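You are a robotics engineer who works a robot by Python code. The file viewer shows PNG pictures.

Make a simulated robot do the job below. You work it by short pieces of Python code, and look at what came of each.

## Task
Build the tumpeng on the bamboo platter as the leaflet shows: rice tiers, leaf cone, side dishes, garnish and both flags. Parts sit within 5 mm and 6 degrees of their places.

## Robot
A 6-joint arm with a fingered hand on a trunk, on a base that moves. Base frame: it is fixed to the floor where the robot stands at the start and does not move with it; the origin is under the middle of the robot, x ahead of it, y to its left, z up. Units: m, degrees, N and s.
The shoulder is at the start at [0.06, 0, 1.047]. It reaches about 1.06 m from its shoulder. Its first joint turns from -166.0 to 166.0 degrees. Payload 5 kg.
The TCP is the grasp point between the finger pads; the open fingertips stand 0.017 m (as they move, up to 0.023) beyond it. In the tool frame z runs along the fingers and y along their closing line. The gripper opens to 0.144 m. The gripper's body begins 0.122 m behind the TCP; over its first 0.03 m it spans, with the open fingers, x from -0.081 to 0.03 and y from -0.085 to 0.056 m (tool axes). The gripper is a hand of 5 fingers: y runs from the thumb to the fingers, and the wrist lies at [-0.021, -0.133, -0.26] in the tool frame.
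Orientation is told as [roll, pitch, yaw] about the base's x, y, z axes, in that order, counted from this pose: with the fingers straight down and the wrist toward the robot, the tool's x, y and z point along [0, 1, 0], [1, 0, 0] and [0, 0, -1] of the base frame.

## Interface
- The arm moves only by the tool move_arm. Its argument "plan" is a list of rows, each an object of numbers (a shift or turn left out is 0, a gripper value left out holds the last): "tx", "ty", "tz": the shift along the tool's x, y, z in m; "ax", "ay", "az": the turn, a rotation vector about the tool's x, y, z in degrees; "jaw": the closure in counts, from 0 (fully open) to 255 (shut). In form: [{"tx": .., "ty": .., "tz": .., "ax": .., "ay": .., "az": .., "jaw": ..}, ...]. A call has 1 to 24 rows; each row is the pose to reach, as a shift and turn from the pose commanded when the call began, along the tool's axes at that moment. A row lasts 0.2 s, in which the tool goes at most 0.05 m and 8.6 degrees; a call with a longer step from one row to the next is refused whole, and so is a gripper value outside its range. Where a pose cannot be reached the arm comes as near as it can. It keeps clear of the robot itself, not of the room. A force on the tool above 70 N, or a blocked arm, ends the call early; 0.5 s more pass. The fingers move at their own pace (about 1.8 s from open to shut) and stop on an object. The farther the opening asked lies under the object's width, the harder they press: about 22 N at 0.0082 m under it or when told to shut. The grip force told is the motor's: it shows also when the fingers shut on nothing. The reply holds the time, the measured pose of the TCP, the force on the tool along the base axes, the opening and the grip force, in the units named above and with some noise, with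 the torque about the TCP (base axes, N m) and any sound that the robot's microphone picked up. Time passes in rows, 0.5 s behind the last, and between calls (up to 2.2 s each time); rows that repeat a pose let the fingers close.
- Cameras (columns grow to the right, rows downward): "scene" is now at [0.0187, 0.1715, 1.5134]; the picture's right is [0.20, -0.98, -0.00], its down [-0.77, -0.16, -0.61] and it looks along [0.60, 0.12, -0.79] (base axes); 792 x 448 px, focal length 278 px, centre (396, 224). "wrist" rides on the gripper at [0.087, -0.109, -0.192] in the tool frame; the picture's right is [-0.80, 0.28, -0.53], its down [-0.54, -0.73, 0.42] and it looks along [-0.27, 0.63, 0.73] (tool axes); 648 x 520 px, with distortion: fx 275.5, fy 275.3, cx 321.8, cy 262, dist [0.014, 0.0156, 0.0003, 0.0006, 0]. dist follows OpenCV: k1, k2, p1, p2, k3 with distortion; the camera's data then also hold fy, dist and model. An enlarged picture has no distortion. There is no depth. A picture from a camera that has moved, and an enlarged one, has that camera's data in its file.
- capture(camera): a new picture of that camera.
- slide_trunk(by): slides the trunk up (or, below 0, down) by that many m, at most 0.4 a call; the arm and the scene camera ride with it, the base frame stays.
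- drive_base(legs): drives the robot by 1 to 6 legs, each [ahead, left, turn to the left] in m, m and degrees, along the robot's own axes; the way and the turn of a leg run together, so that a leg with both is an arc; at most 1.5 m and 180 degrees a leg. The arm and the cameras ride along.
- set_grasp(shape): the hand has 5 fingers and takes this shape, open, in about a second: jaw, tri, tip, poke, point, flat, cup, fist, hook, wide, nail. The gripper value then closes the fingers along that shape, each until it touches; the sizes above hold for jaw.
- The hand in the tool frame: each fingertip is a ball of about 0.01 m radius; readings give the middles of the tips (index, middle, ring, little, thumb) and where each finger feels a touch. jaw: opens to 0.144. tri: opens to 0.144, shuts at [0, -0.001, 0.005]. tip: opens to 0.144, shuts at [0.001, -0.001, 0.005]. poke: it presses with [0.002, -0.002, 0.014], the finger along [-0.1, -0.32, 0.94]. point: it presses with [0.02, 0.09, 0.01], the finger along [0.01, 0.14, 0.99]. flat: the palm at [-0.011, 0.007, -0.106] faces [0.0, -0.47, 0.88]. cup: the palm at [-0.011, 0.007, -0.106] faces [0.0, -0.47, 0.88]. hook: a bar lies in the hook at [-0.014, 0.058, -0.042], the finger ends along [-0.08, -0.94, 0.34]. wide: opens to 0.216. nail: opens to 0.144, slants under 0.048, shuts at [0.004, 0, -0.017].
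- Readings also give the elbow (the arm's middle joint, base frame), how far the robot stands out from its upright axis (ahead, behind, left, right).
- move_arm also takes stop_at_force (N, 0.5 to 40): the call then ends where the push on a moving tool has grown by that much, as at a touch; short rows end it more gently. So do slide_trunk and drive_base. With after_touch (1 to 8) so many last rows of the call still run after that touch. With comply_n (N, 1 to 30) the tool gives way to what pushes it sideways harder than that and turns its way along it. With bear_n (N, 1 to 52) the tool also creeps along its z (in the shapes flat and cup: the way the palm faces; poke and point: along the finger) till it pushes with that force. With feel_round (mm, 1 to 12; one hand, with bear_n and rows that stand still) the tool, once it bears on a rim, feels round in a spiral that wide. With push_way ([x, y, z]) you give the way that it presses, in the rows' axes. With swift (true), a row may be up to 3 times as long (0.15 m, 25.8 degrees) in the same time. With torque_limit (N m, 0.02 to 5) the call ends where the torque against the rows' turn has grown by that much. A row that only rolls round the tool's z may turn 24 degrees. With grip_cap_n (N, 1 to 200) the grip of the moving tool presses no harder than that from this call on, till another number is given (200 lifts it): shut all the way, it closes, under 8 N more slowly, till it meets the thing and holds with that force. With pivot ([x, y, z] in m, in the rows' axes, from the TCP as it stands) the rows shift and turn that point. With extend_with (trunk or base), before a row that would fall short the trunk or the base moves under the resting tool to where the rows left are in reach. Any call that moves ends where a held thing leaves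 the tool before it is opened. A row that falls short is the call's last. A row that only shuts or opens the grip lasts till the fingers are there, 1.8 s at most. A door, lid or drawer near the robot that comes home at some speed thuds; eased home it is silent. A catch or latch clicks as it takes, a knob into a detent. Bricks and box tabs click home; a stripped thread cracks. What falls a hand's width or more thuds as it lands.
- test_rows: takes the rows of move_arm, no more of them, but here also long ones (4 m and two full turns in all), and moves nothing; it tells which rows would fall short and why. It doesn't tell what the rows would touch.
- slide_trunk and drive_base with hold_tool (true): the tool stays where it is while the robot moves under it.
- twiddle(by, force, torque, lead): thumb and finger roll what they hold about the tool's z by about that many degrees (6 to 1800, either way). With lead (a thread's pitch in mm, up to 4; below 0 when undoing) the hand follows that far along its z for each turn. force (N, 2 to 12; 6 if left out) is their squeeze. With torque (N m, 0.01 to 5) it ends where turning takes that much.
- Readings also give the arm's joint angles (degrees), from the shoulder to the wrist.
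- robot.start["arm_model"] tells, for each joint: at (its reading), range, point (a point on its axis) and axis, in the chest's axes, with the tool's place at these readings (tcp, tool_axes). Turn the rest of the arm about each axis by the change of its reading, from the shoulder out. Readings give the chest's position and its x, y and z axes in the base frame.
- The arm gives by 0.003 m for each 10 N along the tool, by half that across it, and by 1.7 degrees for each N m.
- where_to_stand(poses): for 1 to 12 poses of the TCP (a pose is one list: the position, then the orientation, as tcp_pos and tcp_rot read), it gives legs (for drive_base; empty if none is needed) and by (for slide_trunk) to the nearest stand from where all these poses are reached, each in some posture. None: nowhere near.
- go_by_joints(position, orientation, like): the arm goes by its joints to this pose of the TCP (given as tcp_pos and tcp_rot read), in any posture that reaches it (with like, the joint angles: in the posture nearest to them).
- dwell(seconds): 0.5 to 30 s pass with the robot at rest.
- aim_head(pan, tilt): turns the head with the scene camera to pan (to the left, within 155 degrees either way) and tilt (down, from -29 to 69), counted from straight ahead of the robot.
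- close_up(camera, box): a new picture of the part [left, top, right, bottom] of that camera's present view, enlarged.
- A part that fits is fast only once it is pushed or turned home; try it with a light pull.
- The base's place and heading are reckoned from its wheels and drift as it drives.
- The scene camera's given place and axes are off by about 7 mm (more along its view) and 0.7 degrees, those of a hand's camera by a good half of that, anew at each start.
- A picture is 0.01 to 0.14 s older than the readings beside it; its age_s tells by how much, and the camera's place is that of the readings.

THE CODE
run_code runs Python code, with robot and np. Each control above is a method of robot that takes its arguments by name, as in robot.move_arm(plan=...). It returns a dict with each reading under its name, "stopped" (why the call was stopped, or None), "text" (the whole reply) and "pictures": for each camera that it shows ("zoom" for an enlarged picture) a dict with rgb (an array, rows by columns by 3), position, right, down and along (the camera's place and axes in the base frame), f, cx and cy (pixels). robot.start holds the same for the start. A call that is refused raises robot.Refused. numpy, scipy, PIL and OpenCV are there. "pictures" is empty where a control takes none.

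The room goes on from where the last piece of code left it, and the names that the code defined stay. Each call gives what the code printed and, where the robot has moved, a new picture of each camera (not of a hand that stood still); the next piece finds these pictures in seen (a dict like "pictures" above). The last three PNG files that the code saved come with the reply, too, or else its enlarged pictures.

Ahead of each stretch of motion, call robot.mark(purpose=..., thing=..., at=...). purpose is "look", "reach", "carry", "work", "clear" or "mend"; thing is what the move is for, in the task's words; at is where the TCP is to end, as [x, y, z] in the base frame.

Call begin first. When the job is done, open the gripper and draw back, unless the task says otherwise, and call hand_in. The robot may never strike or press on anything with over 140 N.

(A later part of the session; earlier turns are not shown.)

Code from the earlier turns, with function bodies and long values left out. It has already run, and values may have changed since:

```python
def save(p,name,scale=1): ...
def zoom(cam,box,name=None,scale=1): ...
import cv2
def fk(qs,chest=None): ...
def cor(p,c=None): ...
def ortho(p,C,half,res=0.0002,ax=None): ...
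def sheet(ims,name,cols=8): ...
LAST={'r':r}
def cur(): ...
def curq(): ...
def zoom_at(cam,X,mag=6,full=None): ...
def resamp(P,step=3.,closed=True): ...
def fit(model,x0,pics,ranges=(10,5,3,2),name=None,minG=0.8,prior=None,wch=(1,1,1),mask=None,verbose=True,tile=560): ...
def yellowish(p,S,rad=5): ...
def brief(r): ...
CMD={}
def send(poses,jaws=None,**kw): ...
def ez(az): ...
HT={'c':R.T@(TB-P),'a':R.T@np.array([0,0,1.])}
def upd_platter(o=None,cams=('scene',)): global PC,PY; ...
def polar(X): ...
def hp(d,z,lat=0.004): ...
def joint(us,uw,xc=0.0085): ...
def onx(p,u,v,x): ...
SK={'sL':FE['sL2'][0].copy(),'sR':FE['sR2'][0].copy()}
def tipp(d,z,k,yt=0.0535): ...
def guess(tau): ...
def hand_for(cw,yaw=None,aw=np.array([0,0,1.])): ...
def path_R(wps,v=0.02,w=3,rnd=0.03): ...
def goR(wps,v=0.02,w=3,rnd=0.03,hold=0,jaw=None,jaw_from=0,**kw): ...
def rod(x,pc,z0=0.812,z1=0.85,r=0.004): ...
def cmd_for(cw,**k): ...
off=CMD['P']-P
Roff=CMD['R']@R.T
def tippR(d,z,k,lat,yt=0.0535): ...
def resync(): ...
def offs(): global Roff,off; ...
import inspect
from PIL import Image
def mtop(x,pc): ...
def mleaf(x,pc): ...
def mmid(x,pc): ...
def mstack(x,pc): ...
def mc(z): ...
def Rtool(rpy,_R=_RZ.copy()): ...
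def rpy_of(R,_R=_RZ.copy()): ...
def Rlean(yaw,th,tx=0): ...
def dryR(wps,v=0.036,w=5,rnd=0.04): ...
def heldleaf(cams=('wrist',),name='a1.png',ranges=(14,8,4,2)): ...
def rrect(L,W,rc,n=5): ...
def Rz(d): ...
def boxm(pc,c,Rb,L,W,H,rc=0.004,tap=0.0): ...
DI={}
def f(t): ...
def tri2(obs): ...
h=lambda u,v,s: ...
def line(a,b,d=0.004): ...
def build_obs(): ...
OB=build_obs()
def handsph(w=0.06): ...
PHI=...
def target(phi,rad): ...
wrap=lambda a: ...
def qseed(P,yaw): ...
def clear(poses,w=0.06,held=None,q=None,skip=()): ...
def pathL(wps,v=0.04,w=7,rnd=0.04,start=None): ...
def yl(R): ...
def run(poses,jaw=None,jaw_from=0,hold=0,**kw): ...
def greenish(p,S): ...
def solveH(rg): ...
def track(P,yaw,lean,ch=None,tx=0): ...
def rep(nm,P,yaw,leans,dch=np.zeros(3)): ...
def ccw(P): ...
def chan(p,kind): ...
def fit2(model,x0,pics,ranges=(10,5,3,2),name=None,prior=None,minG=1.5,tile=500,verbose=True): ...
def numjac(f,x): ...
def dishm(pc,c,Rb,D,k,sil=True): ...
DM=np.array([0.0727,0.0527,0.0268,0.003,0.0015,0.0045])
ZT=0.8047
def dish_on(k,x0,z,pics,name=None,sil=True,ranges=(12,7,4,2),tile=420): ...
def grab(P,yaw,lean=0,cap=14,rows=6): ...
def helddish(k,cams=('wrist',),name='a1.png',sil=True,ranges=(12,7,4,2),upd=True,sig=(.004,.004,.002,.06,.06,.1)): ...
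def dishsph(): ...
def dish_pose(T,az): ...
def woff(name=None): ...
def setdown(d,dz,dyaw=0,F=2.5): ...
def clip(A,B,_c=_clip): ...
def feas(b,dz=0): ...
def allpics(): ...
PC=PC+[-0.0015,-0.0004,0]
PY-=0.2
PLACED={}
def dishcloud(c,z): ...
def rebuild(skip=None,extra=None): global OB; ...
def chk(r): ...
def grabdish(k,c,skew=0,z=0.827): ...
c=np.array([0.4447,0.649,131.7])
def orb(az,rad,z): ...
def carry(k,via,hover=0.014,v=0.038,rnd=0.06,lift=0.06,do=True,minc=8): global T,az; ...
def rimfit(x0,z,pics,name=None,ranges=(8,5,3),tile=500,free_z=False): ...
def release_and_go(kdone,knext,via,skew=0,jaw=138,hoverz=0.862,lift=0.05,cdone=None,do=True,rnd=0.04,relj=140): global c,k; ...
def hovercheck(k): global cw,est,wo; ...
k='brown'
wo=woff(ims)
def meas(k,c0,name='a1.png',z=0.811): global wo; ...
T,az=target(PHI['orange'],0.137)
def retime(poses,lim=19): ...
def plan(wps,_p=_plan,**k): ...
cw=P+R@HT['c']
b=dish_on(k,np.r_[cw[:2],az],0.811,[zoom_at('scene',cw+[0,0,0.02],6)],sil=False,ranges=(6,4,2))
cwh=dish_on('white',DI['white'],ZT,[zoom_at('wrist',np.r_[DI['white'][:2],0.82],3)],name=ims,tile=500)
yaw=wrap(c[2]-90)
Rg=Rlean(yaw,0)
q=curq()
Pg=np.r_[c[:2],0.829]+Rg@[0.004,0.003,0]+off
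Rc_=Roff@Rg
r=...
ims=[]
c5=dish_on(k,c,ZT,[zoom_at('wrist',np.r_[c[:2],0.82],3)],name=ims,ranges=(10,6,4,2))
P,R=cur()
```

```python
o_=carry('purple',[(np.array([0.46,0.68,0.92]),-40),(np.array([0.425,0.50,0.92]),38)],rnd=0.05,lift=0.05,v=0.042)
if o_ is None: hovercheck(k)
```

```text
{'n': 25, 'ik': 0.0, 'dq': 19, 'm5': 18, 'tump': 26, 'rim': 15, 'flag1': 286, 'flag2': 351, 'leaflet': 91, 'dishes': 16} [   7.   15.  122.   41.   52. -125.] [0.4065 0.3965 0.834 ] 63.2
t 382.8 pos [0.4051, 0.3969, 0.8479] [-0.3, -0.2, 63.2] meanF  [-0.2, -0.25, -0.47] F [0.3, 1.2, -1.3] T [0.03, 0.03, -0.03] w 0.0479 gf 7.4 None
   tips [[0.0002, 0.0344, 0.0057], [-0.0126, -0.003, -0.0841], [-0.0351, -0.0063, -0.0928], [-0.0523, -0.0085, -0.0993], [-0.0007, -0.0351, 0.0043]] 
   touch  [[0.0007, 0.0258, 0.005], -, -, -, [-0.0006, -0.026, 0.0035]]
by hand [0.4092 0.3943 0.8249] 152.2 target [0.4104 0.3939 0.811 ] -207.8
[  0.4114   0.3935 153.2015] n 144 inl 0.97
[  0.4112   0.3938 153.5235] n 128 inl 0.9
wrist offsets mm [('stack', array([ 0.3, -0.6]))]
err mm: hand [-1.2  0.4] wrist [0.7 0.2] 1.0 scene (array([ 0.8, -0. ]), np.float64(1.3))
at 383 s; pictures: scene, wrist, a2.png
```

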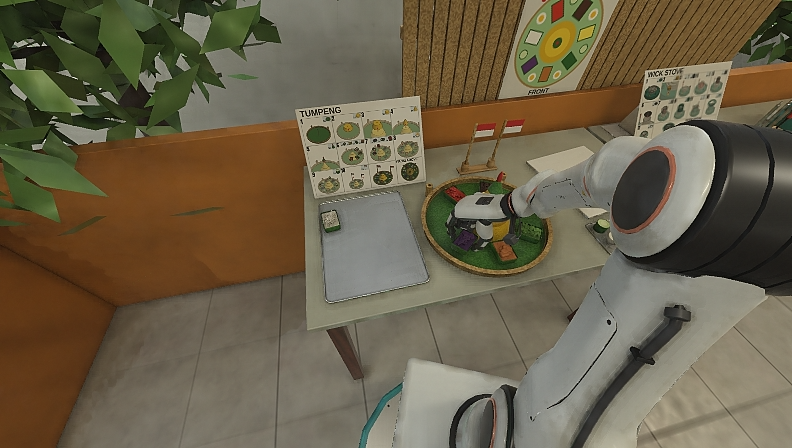

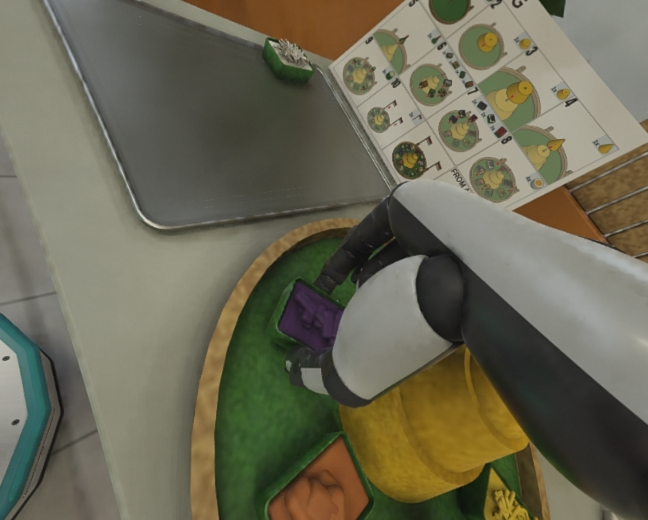

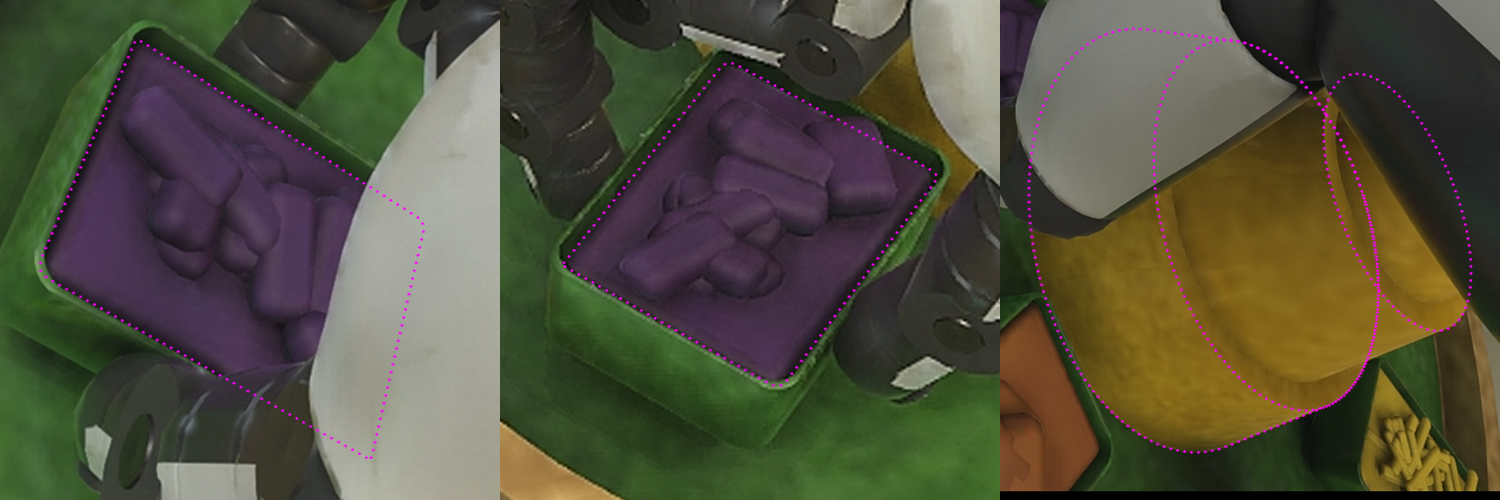

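```python
r=chk(setdown(np.array([-0.0005,0,0]),cw[2]-0.811,dyaw=-1.1))
P,R=cur(); cw=P+R@HT['c']; print(cw)
err=meas(k,np.r_[cw[:2],az])
b=dish_on(k,np.r_[cw[:2],az],0.811,[zoom_at('scene',cw+[0,0,0.02],6)],sil=False,ranges=(6,4,2)); print((b[:2]-T[:2])*1000)
```

```text
t 384.5 pos [0.4048, 0.3982, 0.8343] [-0.3, 0.0, 62.2] meanF None F [0.8, 0.0, 1.2] T [-0.01, 0.03, 0.01] w 0.0482 gf 6.7 stopped in row 6: the force on the tool changed by as much as was asked; the commanded pose now lies on the row's line, as far along as the tool got
   tips [[0.0005, 0.0325, 0.0048], [-0.0126, -0.003, -0.0841], [-0.0351, -0.0063, -0.0928], [-0.0523, -0.0085, -0.0993], [-0.0003, -0.0361, 0.0036]] 
   touch  [[0.0003, 0.0256, 0.0049], -, -, -, [-0.0003, -0.0262, 0.0044]]
[0.4089 0.3955 0.8113]
[   0.4102    0.3928 -209.0513] n 143 inl 0.96
rim [   0.4093    0.3934 -208.1538    0.811 ] [213] 0.7
wrist offsets mm [('stack', array([-0.9,  0.9]))]
err mm [ 0.7 -1.9] [-0.1 -1.4] deg -1.3 -0.4
[   0.41      0.393  -209.3419] n 128 inl 0.91
[-0.431  -0.8347]
at 385 s; pictures: scene, wrist, a1.png
```

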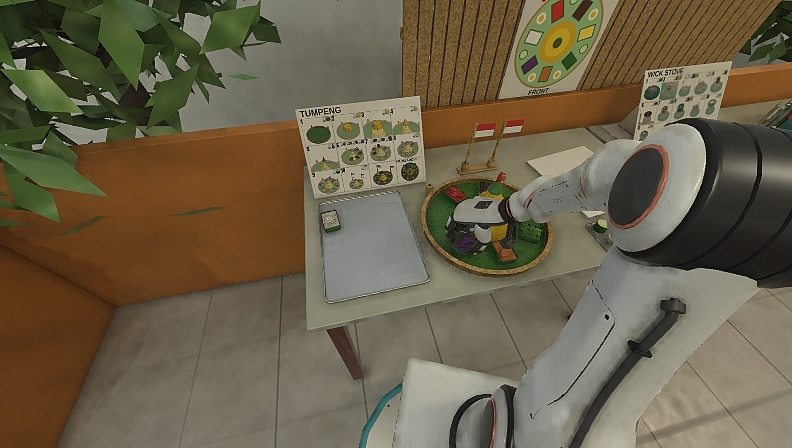

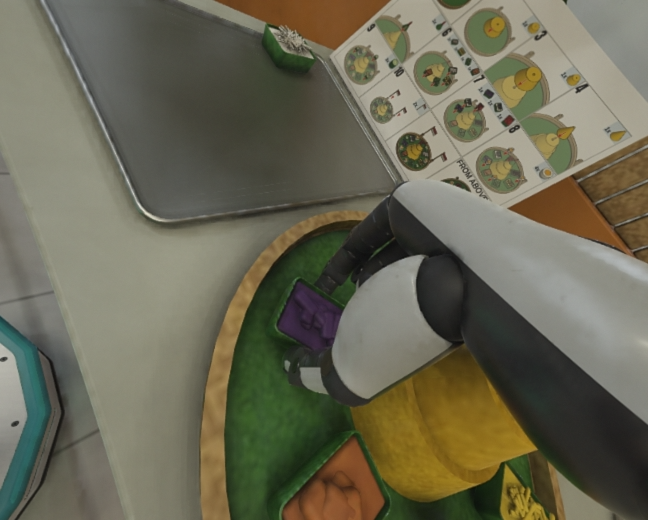

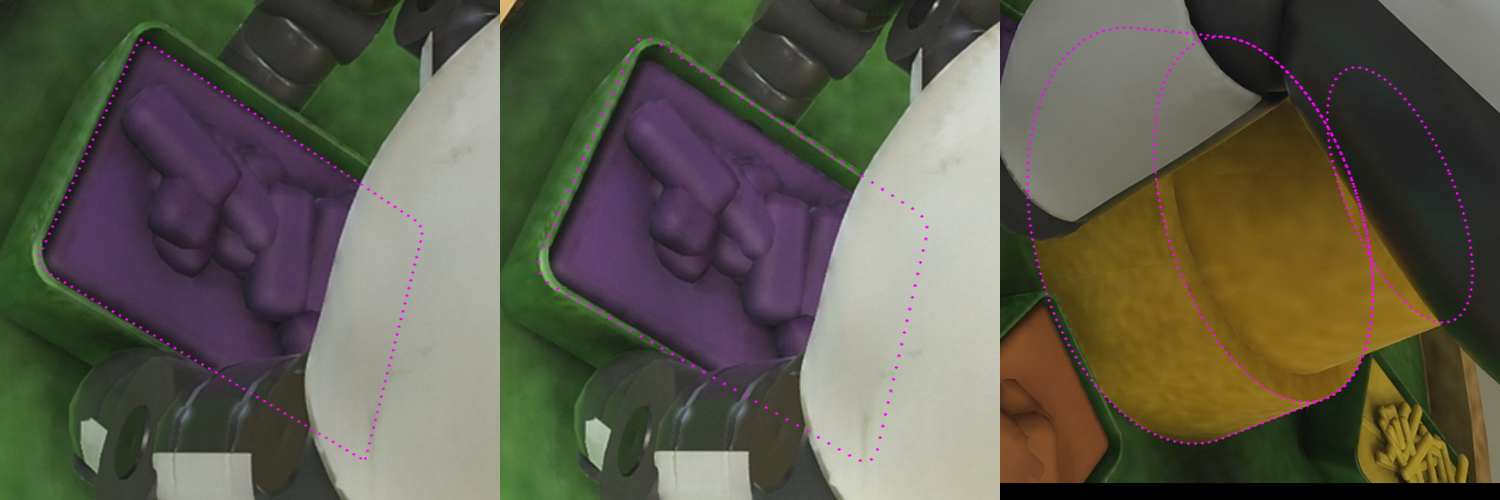

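```python
release_and_go('purple','white',[(np.array([0.425,0.52,0.925]),32),(np.array([0.435,0.72,0.915]),-35)],lift=0.045,rnd=0.05,jaw=146,cdone=[0.4101,0.3929,151.0])
pw=zoom_at('wrist',np.r_[c[:2],0.82]-0.03*ez(c[2]-90),2.5); save(pw,'a2.png',1.3)
```

```text
{'n': 22, 'ik': 0.0, 'dq': 19, 'm5': 19, 'tump': 34, 'rim': 41, 'flag1': 289, 'flag2': 353, 'leaflet': 136, 'dishes': 10} 56 [-56.  61.  43. -71. 114.  81.]
w 0.0637 [-0.3, 0.0, 0.0]
t 391.1 pos [0.4265, 0.8284, 0.8611] [0.2, 0.1, -59.4] meanF  [-0.27, 0.23, -0.83] F [0.6, -0.1, -0.1] T [-0.01, 0.04, 0.01] w 0.0605 gf 0.0 None
   tips [[-0.0002, 0.0413, 0.0059], [-0.012, -0.0053, -0.0673], [-0.0361, -0.0103, -0.0781], [-0.0517, -0.0121, -0.0882], [-0.0002, -0.0416, 0.0036]] 
   touch None
[ 0.4268  0.8285 30.8697] n 238 inl 0.89
[ 0.4266  0.829  30.659 ]
rim [  0.4093   0.3929 150.7882   0.811 ] [154] 0.67
at 391 s; pictures: scene, wrist, a1.png, a2.png
```

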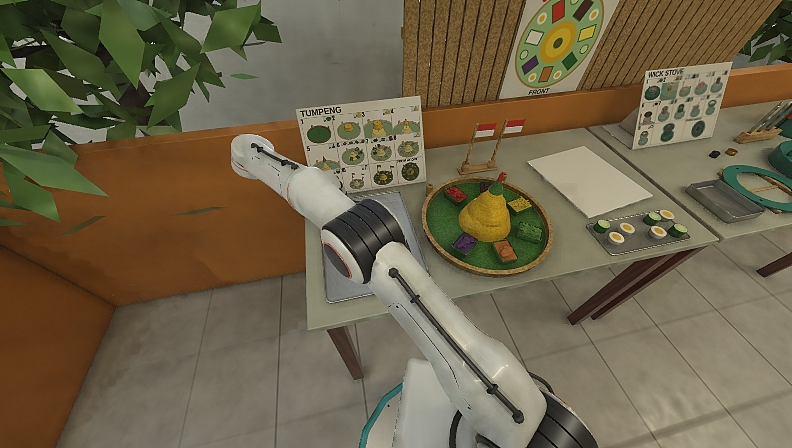

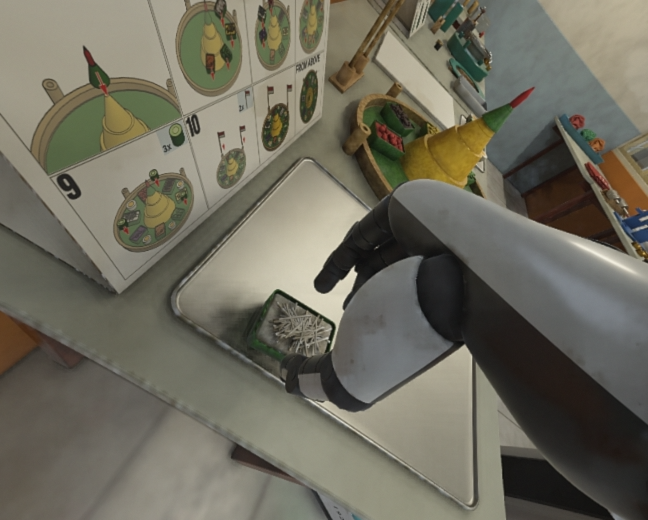

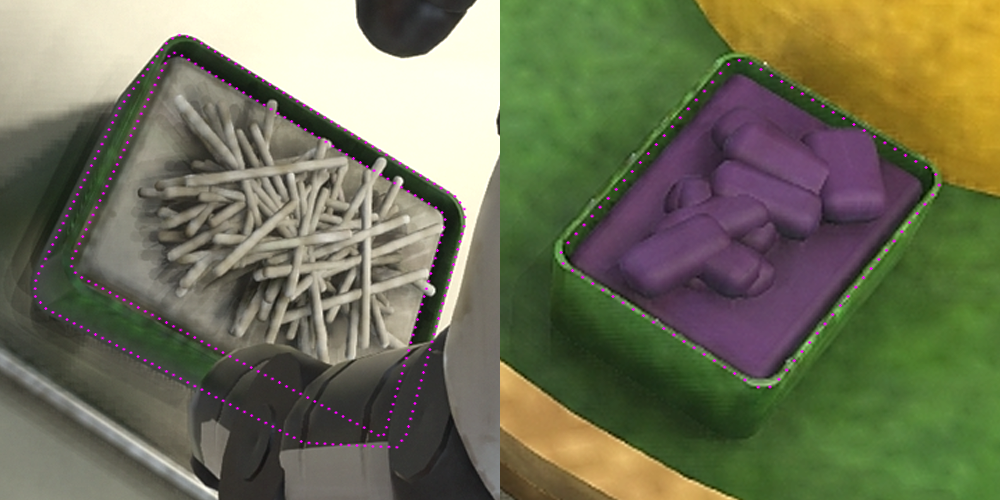

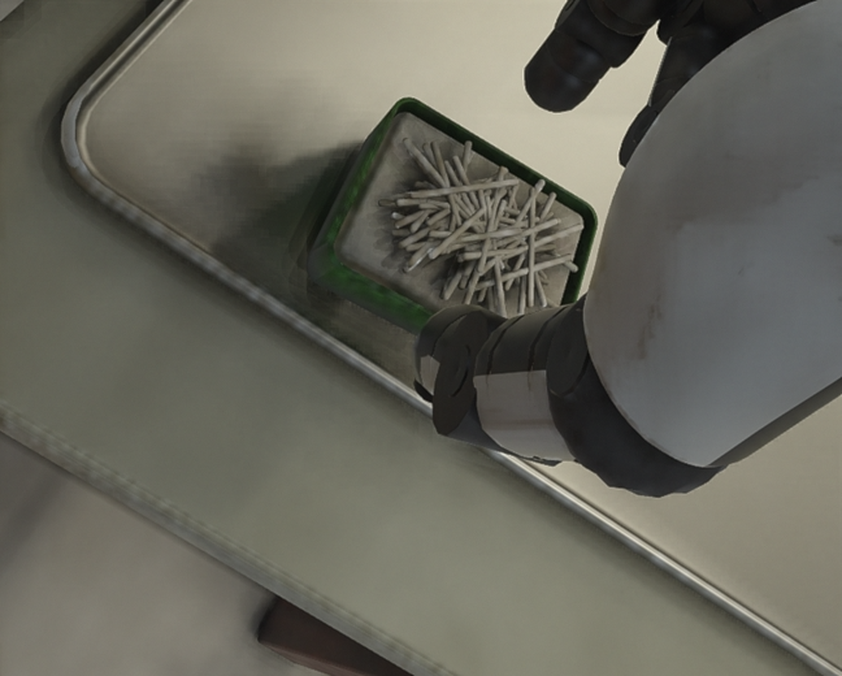

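```python
c5=grabdish(k,c,z=0.830)
if abs(HT['c'][0])<0.005 and LAST['r']['grasp_force']>5:
    o_=carry('white',[(np.array([0.495,0.53,0.885]),0)],rnd=0.045,lift=0.05,v=0.04)
    if o_ is None: hovercheck(k)
```

```text
t 393.6 pos [0.4281, 0.8277, 0.832] [0.1, 0.1, -59.3] meanF  [-0.03, 0.22, 0.01] F [-0.1, -0.4, 0.1] T [-0.02, -0.05, 0.01] w 0.0478 gf 6.8 None
   tips [[-0.0001, 0.0352, 0.0058], [-0.0114, -0.0051, -0.0778], [-0.035, -0.0091, -0.0884], [-0.0509, -0.0091, -0.097], [0.0, -0.0348, 0.0041]] 
   touch  [[0.0004, 0.0264, 0.0052], -, -, -, [-0.0004, -0.0257, 0.0045]]
[ 0.4285  0.8269 30.4772] n 122 inl 0.83
in tool [-0.0001  0.0009  0.0273] moved [ 1.7 -1.7 -0.4]
{'n': 14, 'ik': 0.0, 'dq': 18, 'm5': 10, 'tump': 24, 'rim': 14, 'flag1': 218, 'flag2': 283, 'leaflet': 105, 'dishes': 44} [-12.  17. 118.  -6.  10.   2.] [0.5051 0.4645 0.8383] 11.0
t 397.0 pos [0.5053, 0.4636, 0.8532] [0.0, -0.3, 10.9] meanF  [0.39, -0.27, -0.6] F [-0.1, 0.4, -0.2] T [0.01, -0.04, -0.02] w 0.0481 gf 7.0 None
   tips [[0.0011, 0.0347, 0.0059], [-0.0117, -0.0028, -0.0826], [-0.0345, -0.0068, -0.0929], [-0.0512, -0.0066, -0.1001], [0.0, -0.0348, 0.0041]] 
   touch  [[0.0002, 0.0276, 0.0045], -, -, -, [0.0003, -0.0265, 0.0043]]
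by hand [0.5064 0.4637 0.8259] 100.7 target [0.506  0.4646 0.811 ] 100.8
[  0.5076   0.4625 102.9848] n 45 inl 0.64
[  0.5055   0.4605 101.3848] n 65 inl 0.8
wrist offsets mm [('stack', array([ 0.6, -0.2])), ('sL', array([2.4, 0.3]))]
err mm: hand [ 0.4 -0.9] wrist [ 0.2 -2.1] 2.2 scene (array([-0.5, -4.1]), np.float64(0.6))
at 397 s; pictures: scene, wrist, a1.png, a2.png
```

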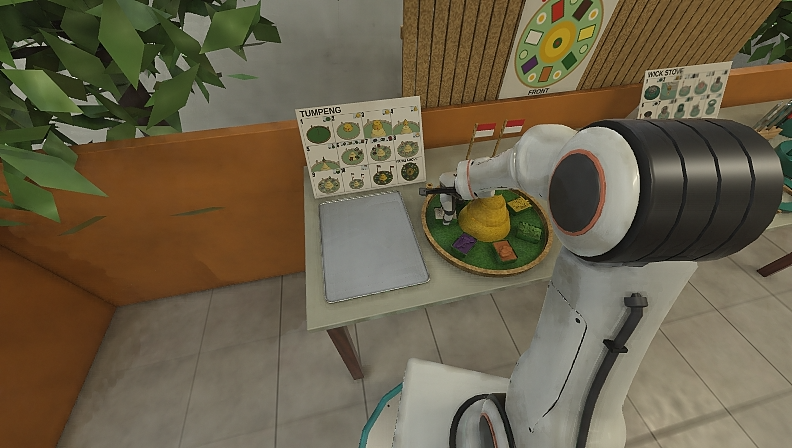

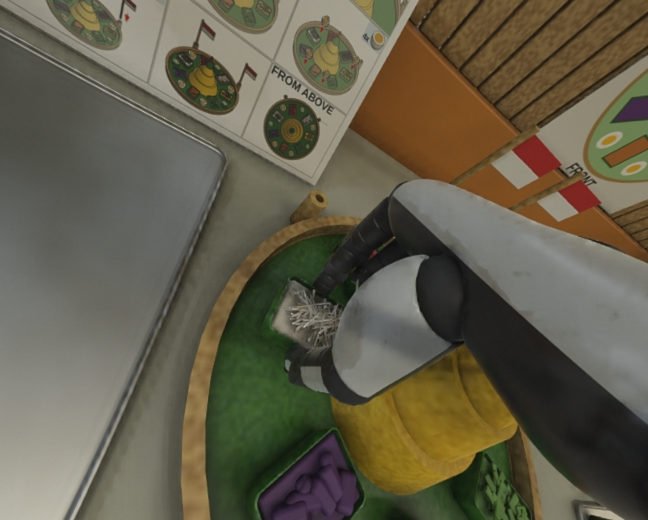

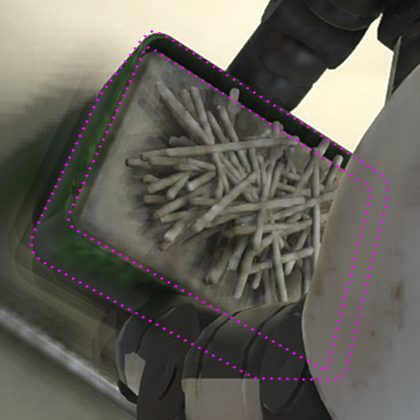

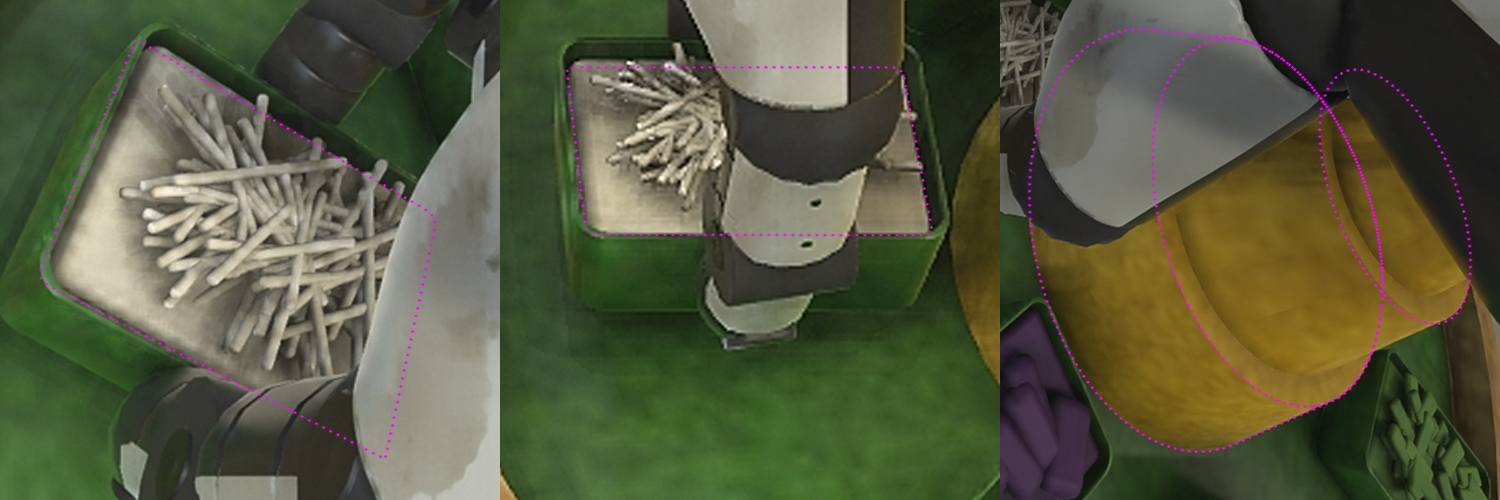

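```python
exec(inspect.getsource(dishm).replace("if k=='green' else","if k in ('green','white') else"))
hovercheck(k); a,b=est
e=((a[:2]-wo-T[:2])+(b[:2]-T[:2]))/2; dy=wrap((a[2]+b[2])/2-az); print(e,dy)
r=chk(setdown(np.r_[-e,0],cw[2]-0.811,dyaw=-dy))
P,R=cur(); cw=P+R@HT['c']; print(cw)
err=meas(k,np.r_[T[:2],az])
b=dish_on(k,np.r_[T[:2],az],0.811,[zoom_at('scene',cw+[0,0,0.02],6)],sil=False,ranges=(8,6,4,2)); print((b[:2]-T[:2])*1000)
```

```text
by hand [0.5064 0.4637 0.8259] 100.7 target [0.506  0.4646 0.811 ] 100.8
[  0.508    0.4629 101.6194] n 134 inl 0.78
[  0.5056   0.4604 101.393 ] n 69 inl 0.77
wrist offsets mm [('stack', array([ 0.6, -0.2])), ('sL', array([2.4, 0.3]))]
err mm: hand [ 0.4 -0.9] wrist [ 0.5 -1.7] 0.8 scene (array([-0.4, -4.2]), np.float64(0.6))
[ 0.0001 -0.003 ] 0.710344256385099
t 399.0 pos [0.5048, 0.4659, 0.8366] [-0.1, -0.3, 10.3] meanF None F [0.4, -0.8, 0.7] T [0.0, -0.03, 0.03] w 0.0499 gf 7.4 stopped in row 7: the force on the tool changed by as much as was asked; the commanded pose now lies on the row's line, as far along as the tool got
   tips [[0.0011, 0.0347, 0.0059], [-0.0117, -0.0028, -0.0826], [-0.0366, -0.0062, -0.0929], [-0.053, -0.0077, -0.1004], [0.0004, -0.0352, 0.0039]] 
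   touch  [[0.0004, 0.027, 0.0054], -, -, -, [0.0017, -0.0264, 0.0039]]
[0.5059 0.4659 0.8093]
[ 0.5077  0.4643 99.4637] n 131 inl 0.95
rim [  0.5079   0.4664 100.5109   0.811 ] [184] 0.7
wrist offsets mm [('stack', array([0.3, 0.4])), ('sL', array([1.6, 1.4]))]
err mm [ 0.8 -1.2] [1.  0.9] deg -1.3 -0.3
[ 0.5057  0.4639 99.6702] n 80 inl 0.62
[-0.2989 -0.7445]
at 399 s; pictures: scene, wrist, a2.png, a1.png
```

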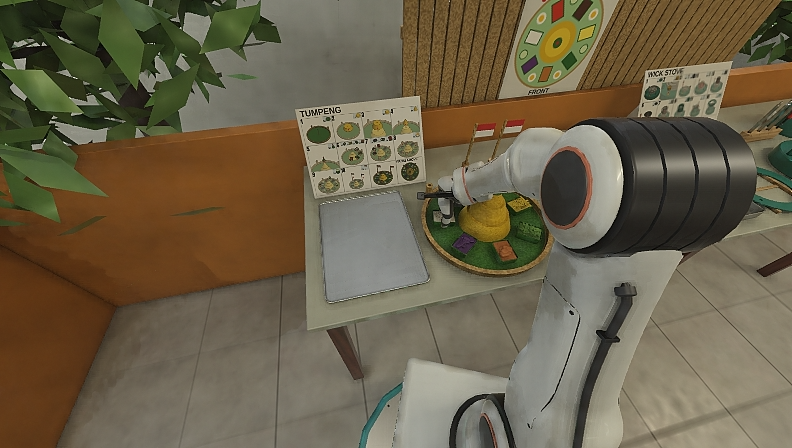

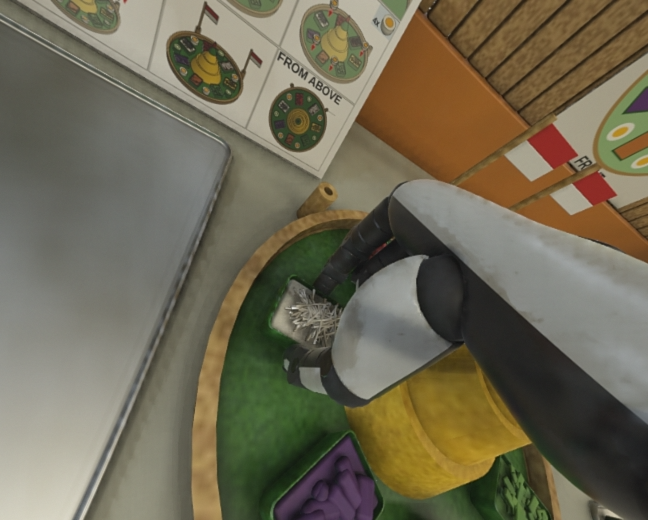

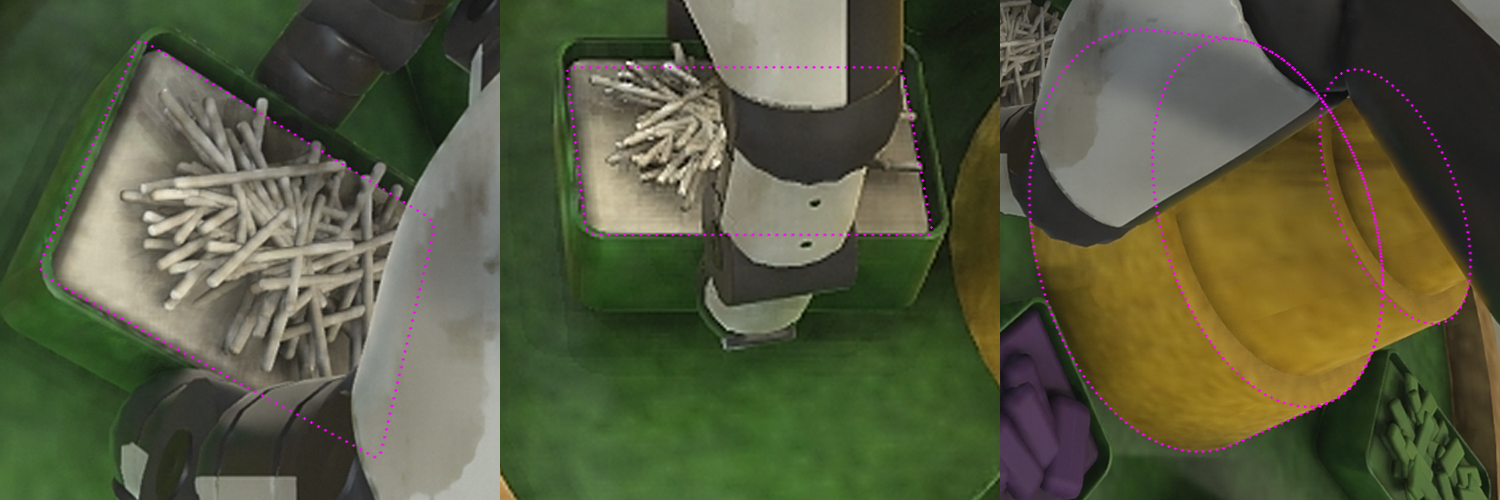

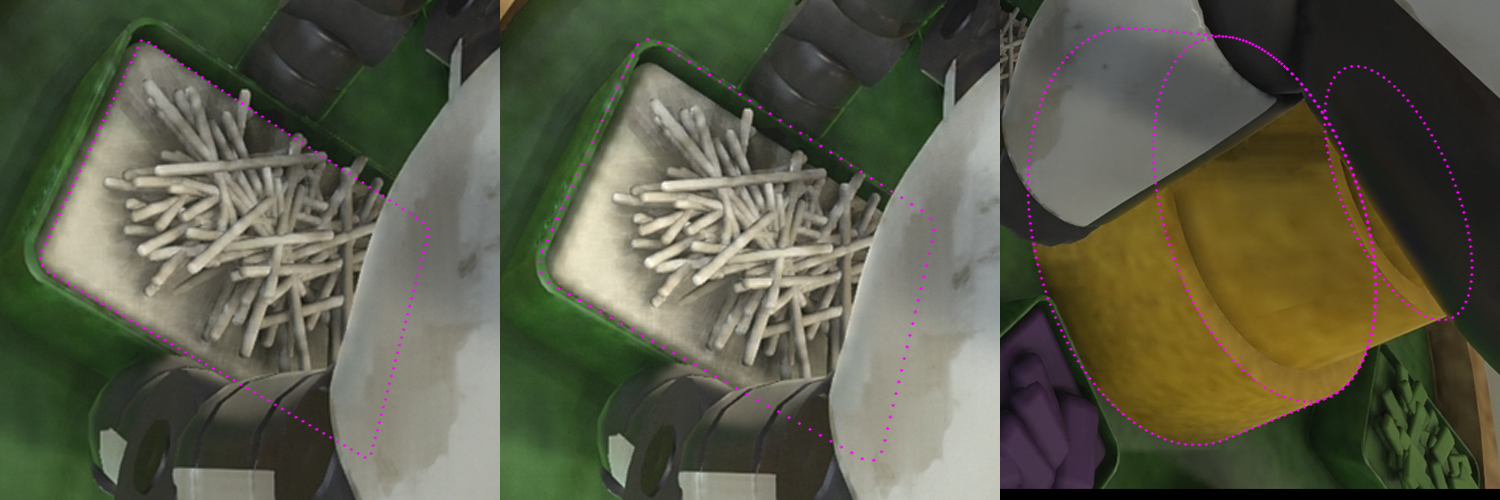

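```python
DI.pop('white',None); PLACED['white']=np.array([0.5062,0.4642,99.9]); rebuild()
y0,l0=yl(CMD['R']); Pe=np.array([0.385,0.27,0.905])
ps_=plan([(CMD['P']+[0,0,0.05],y0,0),(orb(150,0.18,0.90),-12,0),(Pe,-30,0)],v=0.044,rnd=0.04); o,q=clear(ps_,w=0.068); print(o,q.round())
P,R=ps_[-1]; S=handsph(0.068); pts=fk(q,np.array(LAST['r']['chest position']))[2]
arm=np.vstack([line(P+R@[-0.021,-0.133,-0.26],pts[4],0.02),line(pts[4],pts[2],0.02),line(pts[2],pts[1],0.02)])
X=np.vstack([S[:,:3]@R.T+P,arm]); rr=np.r_[S[:,3],np.full(len(arm),0.08)]
print({k_:round(1000*min((OB[k_].query(X+s_*np.array([0.14,-0.32,0]))[0]-rr).min() for s_ in np.linspace(0,1,20))) for k_ in OB})
GA={'egg1':[0.533,-0.066],'egg2':[0.5809,-0.110],'egg3':[0.5856,-0.2026],'egg4':[0.6691,-0.2568],'cuc1':[0.581,-0.0408],'cuc2':[0.6492,-0.2121],'cuc3':[0.6113,-0.2736]}
GA={k_:np.array(v_) for k_,v_ in GA.items()}
def gapyaw(k_,GA):
    out=[]
    r0=0.0215 if k_[0]=='e' else 0.0185
    for y_ in range(-90,90,10):
        m=9
        for s_ in (1,-1):
            f=GA[k_]+s_*(r0+0.005+0.012)*ez(y_)[:2]
            for j,g in GA.items():
                if j!=k_: m=min(m,np.linalg.norm(f-g)-(0.0215 if j[0]=='e' else 0.0185)-0.013)
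        out.append((y_,round(m*1000)))
    return out
for k_ in GA: print(k_,[a for a in gapyaw(k_,GA) if a[1]>4])
```

```text
{'n': 10, 'ik': 0.0, 'dq': 16, 'm5': 10, 'tump': 28, 'rim': 45, 'flag1': 219, 'flag2': 285, 'leaflet': 170, 'dishes': 10} [  1.  -8. 138. -55.  27.  63.]
{'tump': 72, 'rim': 62, 'flag1': 368, 'flag2': 369, 'leaflet': 414, 'dishes': 47}
egg1 [(-90, 14), (-80, 7), (70, 5), (80, 12)]
egg2 [(0, 10), (10, 17), (20, 24), (30, 29), (40, 22), (50, 15), (60, 9)]
egg3 [(-90, 10), (-80, 7), (-70, 6), (-60, 7), (-50, 10), (-40, 6), (30, 10), (40, 17), (50, 24), (60, 27), (70, 21), (80, 15)]
egg4 [(60, 9)]
cuc1 [(-60, 8), (-50, 13), (-40, 18), (-30, 12), (-20, 6)]
cuc2 [(30, 8), (40, 9), (50, 6), (60, 5)]
cuc3 [(-90, 9), (-80, 6), (-70, 6), (-60, 7), (-50, 9), (-40, 14), (-30, 9), (60, 5), (70, 7), (80, 10)]
at 399 s; pictures: none, as the robot has not moved
```

```python
robot.mark(purpose='clear',thing='white side dish',at=list(Pe))
r=send([(CMD['P'],CMD['R'])],[140]); print(r['width'])
r=chk(run(ps_,jaw=158,jaw_from=4)); brief(r)
robot.mark(purpose='reach',thing='egg',at=[0.5856,-0.2026,0.828])
r=robot.drive_base(legs=[[0.135,-0.32,0]]); LAST['r']=r; print(r['text']); resync()
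```

```text
0.0641
t 403.7 pos [0.3846, 0.2697, 0.904] [0.0, 0.0, -29.9] meanF None F [0.0, -0.1, 0.0] T [0.02, -0.01, 0.01] w 0.0555 gf 0.0 None
   tips [[-0.0004, 0.0376, 0.0072], [-0.012, -0.0065, -0.0674], [-0.0347, -0.0104, -0.0784], [-0.0522, -0.0106, -0.0871], [0.0002, -0.0387, 0.0041]] 
   touch None
t: 406.1
tcp_pos: [0.5217, -0.0518, 0.9041]
tcp_rot: [0.1, 0.3, -30.2]
force: [-0.3, 0.0, -0.3]
wrist_torque: [-0.02, 0.03, 0.05]
width: 0.0555
grasp_force: 0.1
shape: tip
fingertips: [[-0.0004, 0.0376, 0.0072], [-0.012, -0.0065, -0.0674], [-0.0347, -0.0104, -0.0784], [-0.0522, -0.0106, -0.0871], [0.0002, -0.0387, 0.0041]]
joint angles: [0.1, -7.4, 0.0, 138.0, -54.6, 27.4, 63.1]
elbow: [0.0581, -0.0016, 1.4007]
trunk travel left (down, up): [-0.456, 0.134]
robot x, y, heading: [0.0103, 0.0009, -0.3]
stands out: [0.586, 0.319, 0.319, 0.319]
chest position: [0.0065, -0.0024, 1.0453]
chest axes: [[1.0, -0.0027, -0.0004], [0.0027, 1.0, -0.0006], [0.0004, 0.0006, 1.0]]
head pan, tilt: [12.0, 50.1]
at 406 s; pictures: scene, wrist
```

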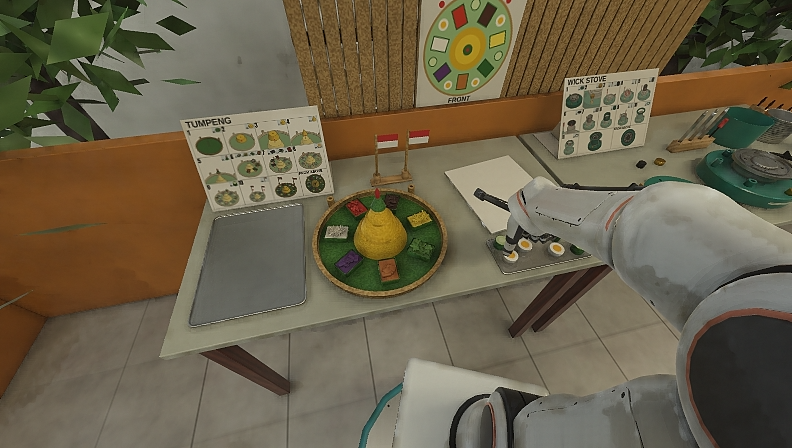

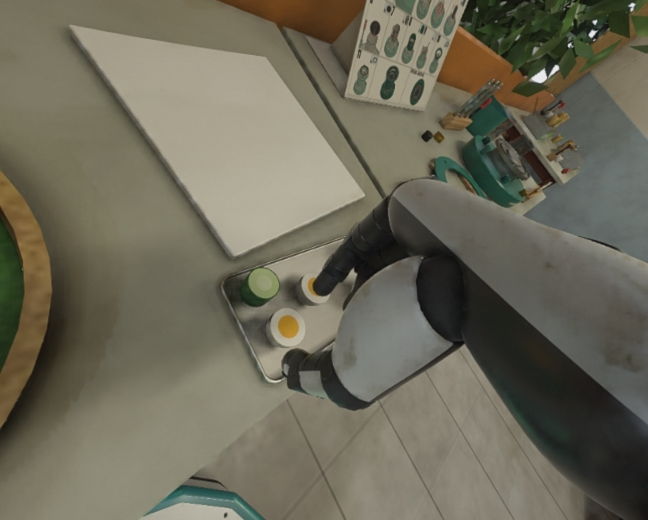

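```python
old=(PC.copy(),PY,{k_:v_.copy() for k_,v_ in SK.items()})
upd_platter(); ps=zoom_at('scene',np.r_[PC[:2],0.86],5.5)
STK=fit(mstack,PC[:2]+[0.0004,-0.0002],[ps],ranges=(6,3,2),mask=yellowish); print('moved',PC-old[0],PY-old[1])
def checkdishes(name='a1.png'):
    ims=[]
    for k_ in PHI:
        Tk,azk=target(PHI[k_],0.137); p_=zoom_at('scene',Tk+[0,0,0.02],6); c0=np.r_[Tk[:2],azk]
        import io,contextlib
        with contextlib.redirect_stdout(io.StringIO()):
            e=rimfit(c0,0.811,[p_]); a=dish_on(k_,c0,0.811,[p_],ims,sil=False,ranges=(7,4,2),tile=300)
        m=e if k_=='green' else a; PLACED[k_]=m[:3]
        f=lambda v:(Rz(-azk)[:2,:2]@(v[:2]-Tk[:2])*1000).round(1)
        print(k_,'rad/tan mm',f(a),f(e),'deg',round(wrap(a[2]-azk),1),round(wrap(e[2]-azk),1))
    sheet(ims,name,4)
checkdishes()
pe=zoom('wrist',[222,255,342,351.3]); save(pe,'a2.png',1.6)
pg=zoom('scene',[470,205,602,279.67]); save(pg,'a3.png',2)
```

```text
platter [0.5351 0.3307 0.8501] 23.73 Rf now 0.2209 [('sL', 'scene'), ('sR', 'scene')]
[0.5354 0.3304] n 463 inl 0.56
moved [0.0034 0.0007 0.    ] 0.0819947654615163
orange rad/tan mm [-0.2 -0.6] [0.  0.1] deg -0.5 -0.4
green rad/tan mm [ 1.6 -1.2] [2.1 0.2] deg 0.8 0.9
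yellow rad/tan mm [-0.6 -4. ] [ 0.9 -2. ] deg 0.6 0.2
brown rad/tan mm [1.1 0.3] [ 1.2 -0.9] deg -1.0 -0.5
red rad/tan mm [-2.2  0.7] [-1.   1.5] deg 0.1 0.5
white rad/tan mm [-1.1  0.8] [-0.7 -0.5] deg -0.4 -0.8
purple rad/tan mm [0.1 1.2] [0.7 1.8] deg -1.3 -1.3
at 406 s; pictures: a1.png, a2.png, a3.png
```

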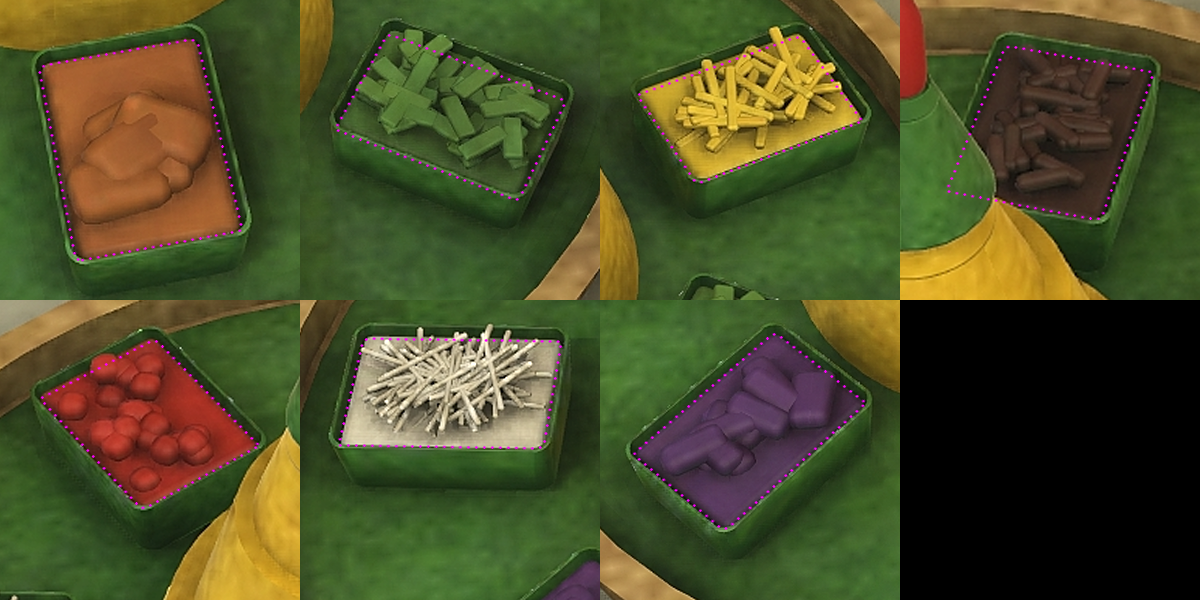

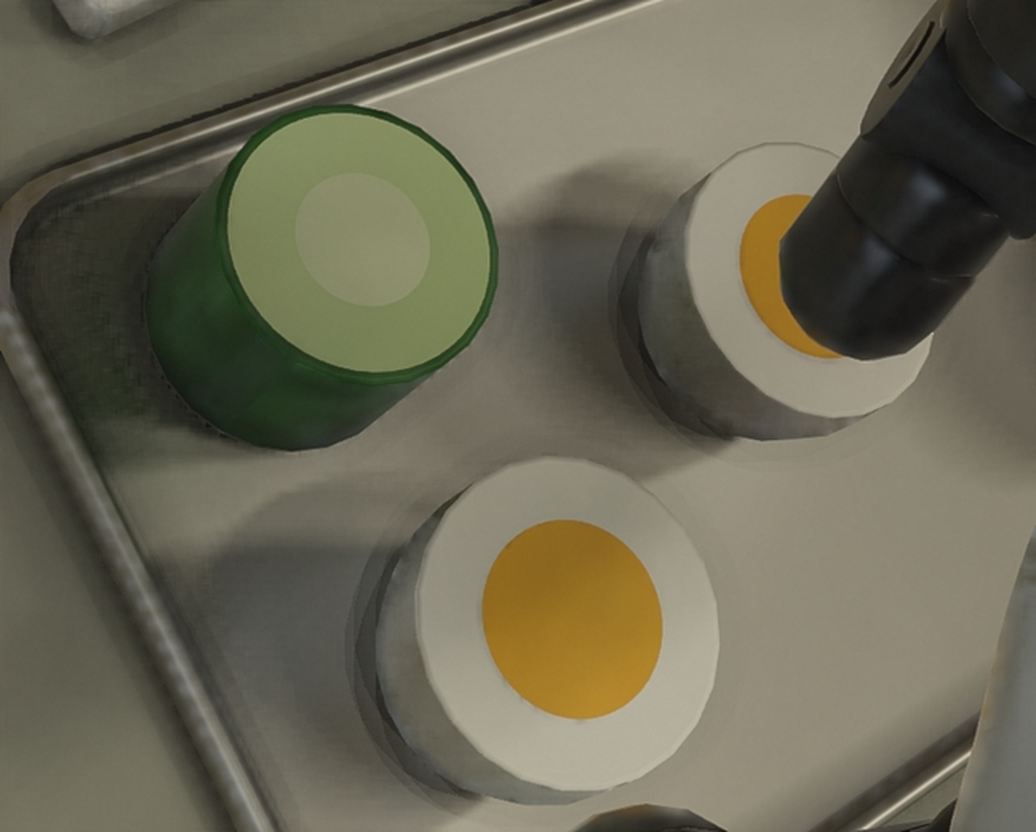

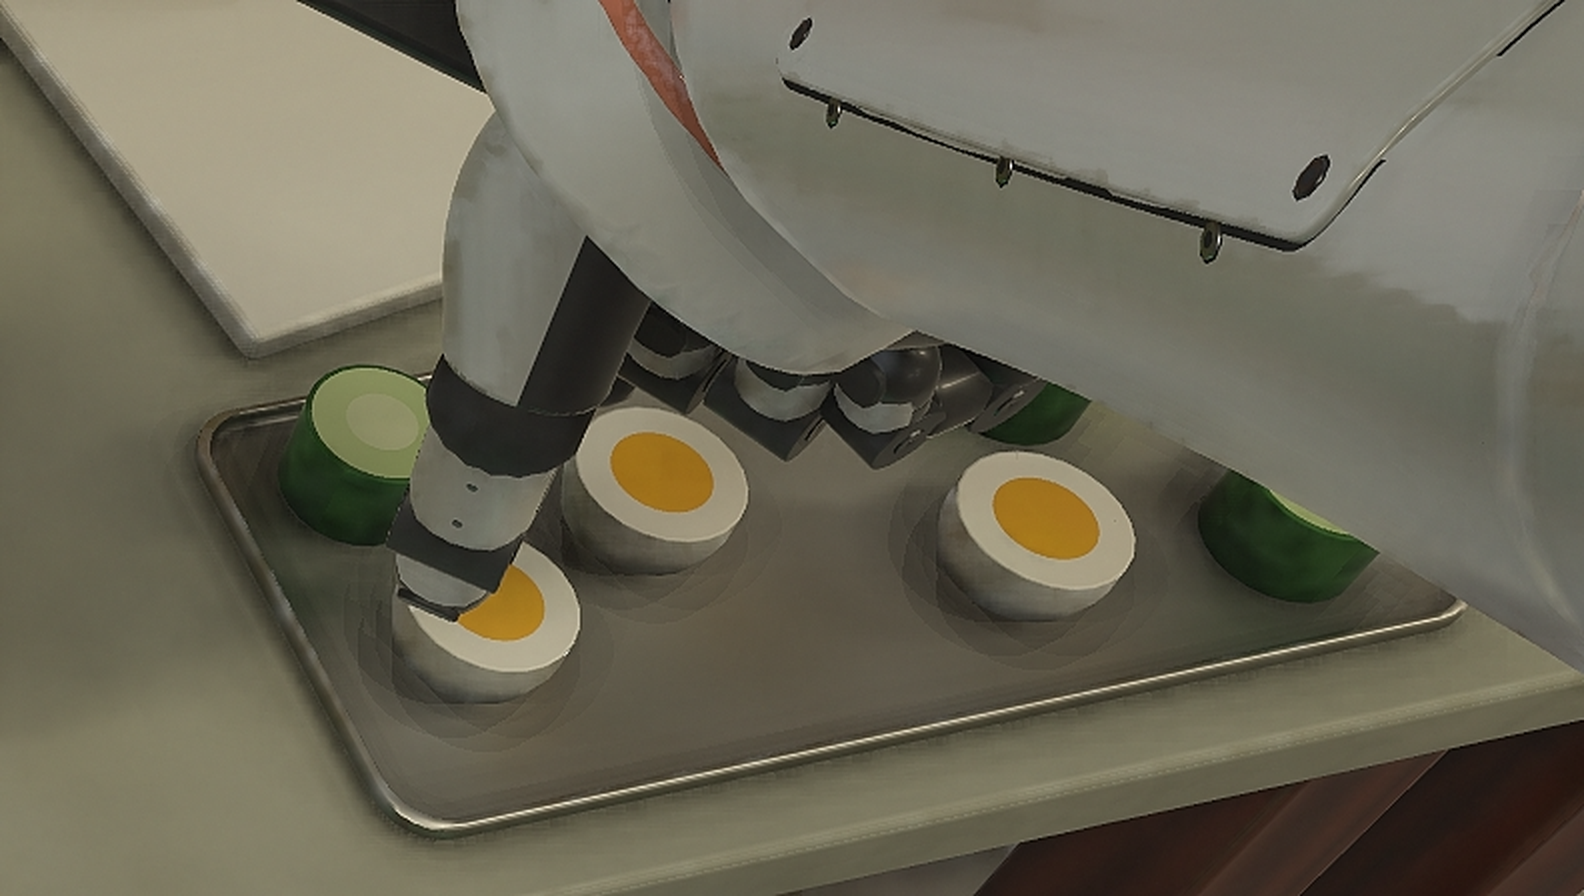

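```python
def outl(k_,p_,c0=None,tile=520,z=0.811):
    Tk,azk=target(PHI[k_],0.137); c0=np.r_[Tk[:2],azk] if c0 is None else c0
    im,X=ortho(cor(p_),np.r_[c0[:2],z+DM[2]],0.052,res=0.0002,ax=(ez(c0[2]),ez(c0[2]-90))); im=cv2.convertScaleAbs(im,alpha=1.8)
    g=rrect(DM[0],DM[1],0.004,4)
    for u in resamp(260+g[:,:2]/0.0002,14)[0]: cv2.circle(im,(int(u[0]),int(u[1])),1,(255,0,255),-1)
    return im[60:460]
ims=[outl(k_,zoom_at('scene',target(PHI[k_],0.137)[0]+[0,0,0.02],6)) for k_ in ('yellow','green','red','brown','orange','purple')]
Image.fromarray(np.vstack([np.hstack(ims[:3]),np.hstack(ims[3:])])).save('a1.png')
```

```text
at 406 s; pictures: a1.png
```

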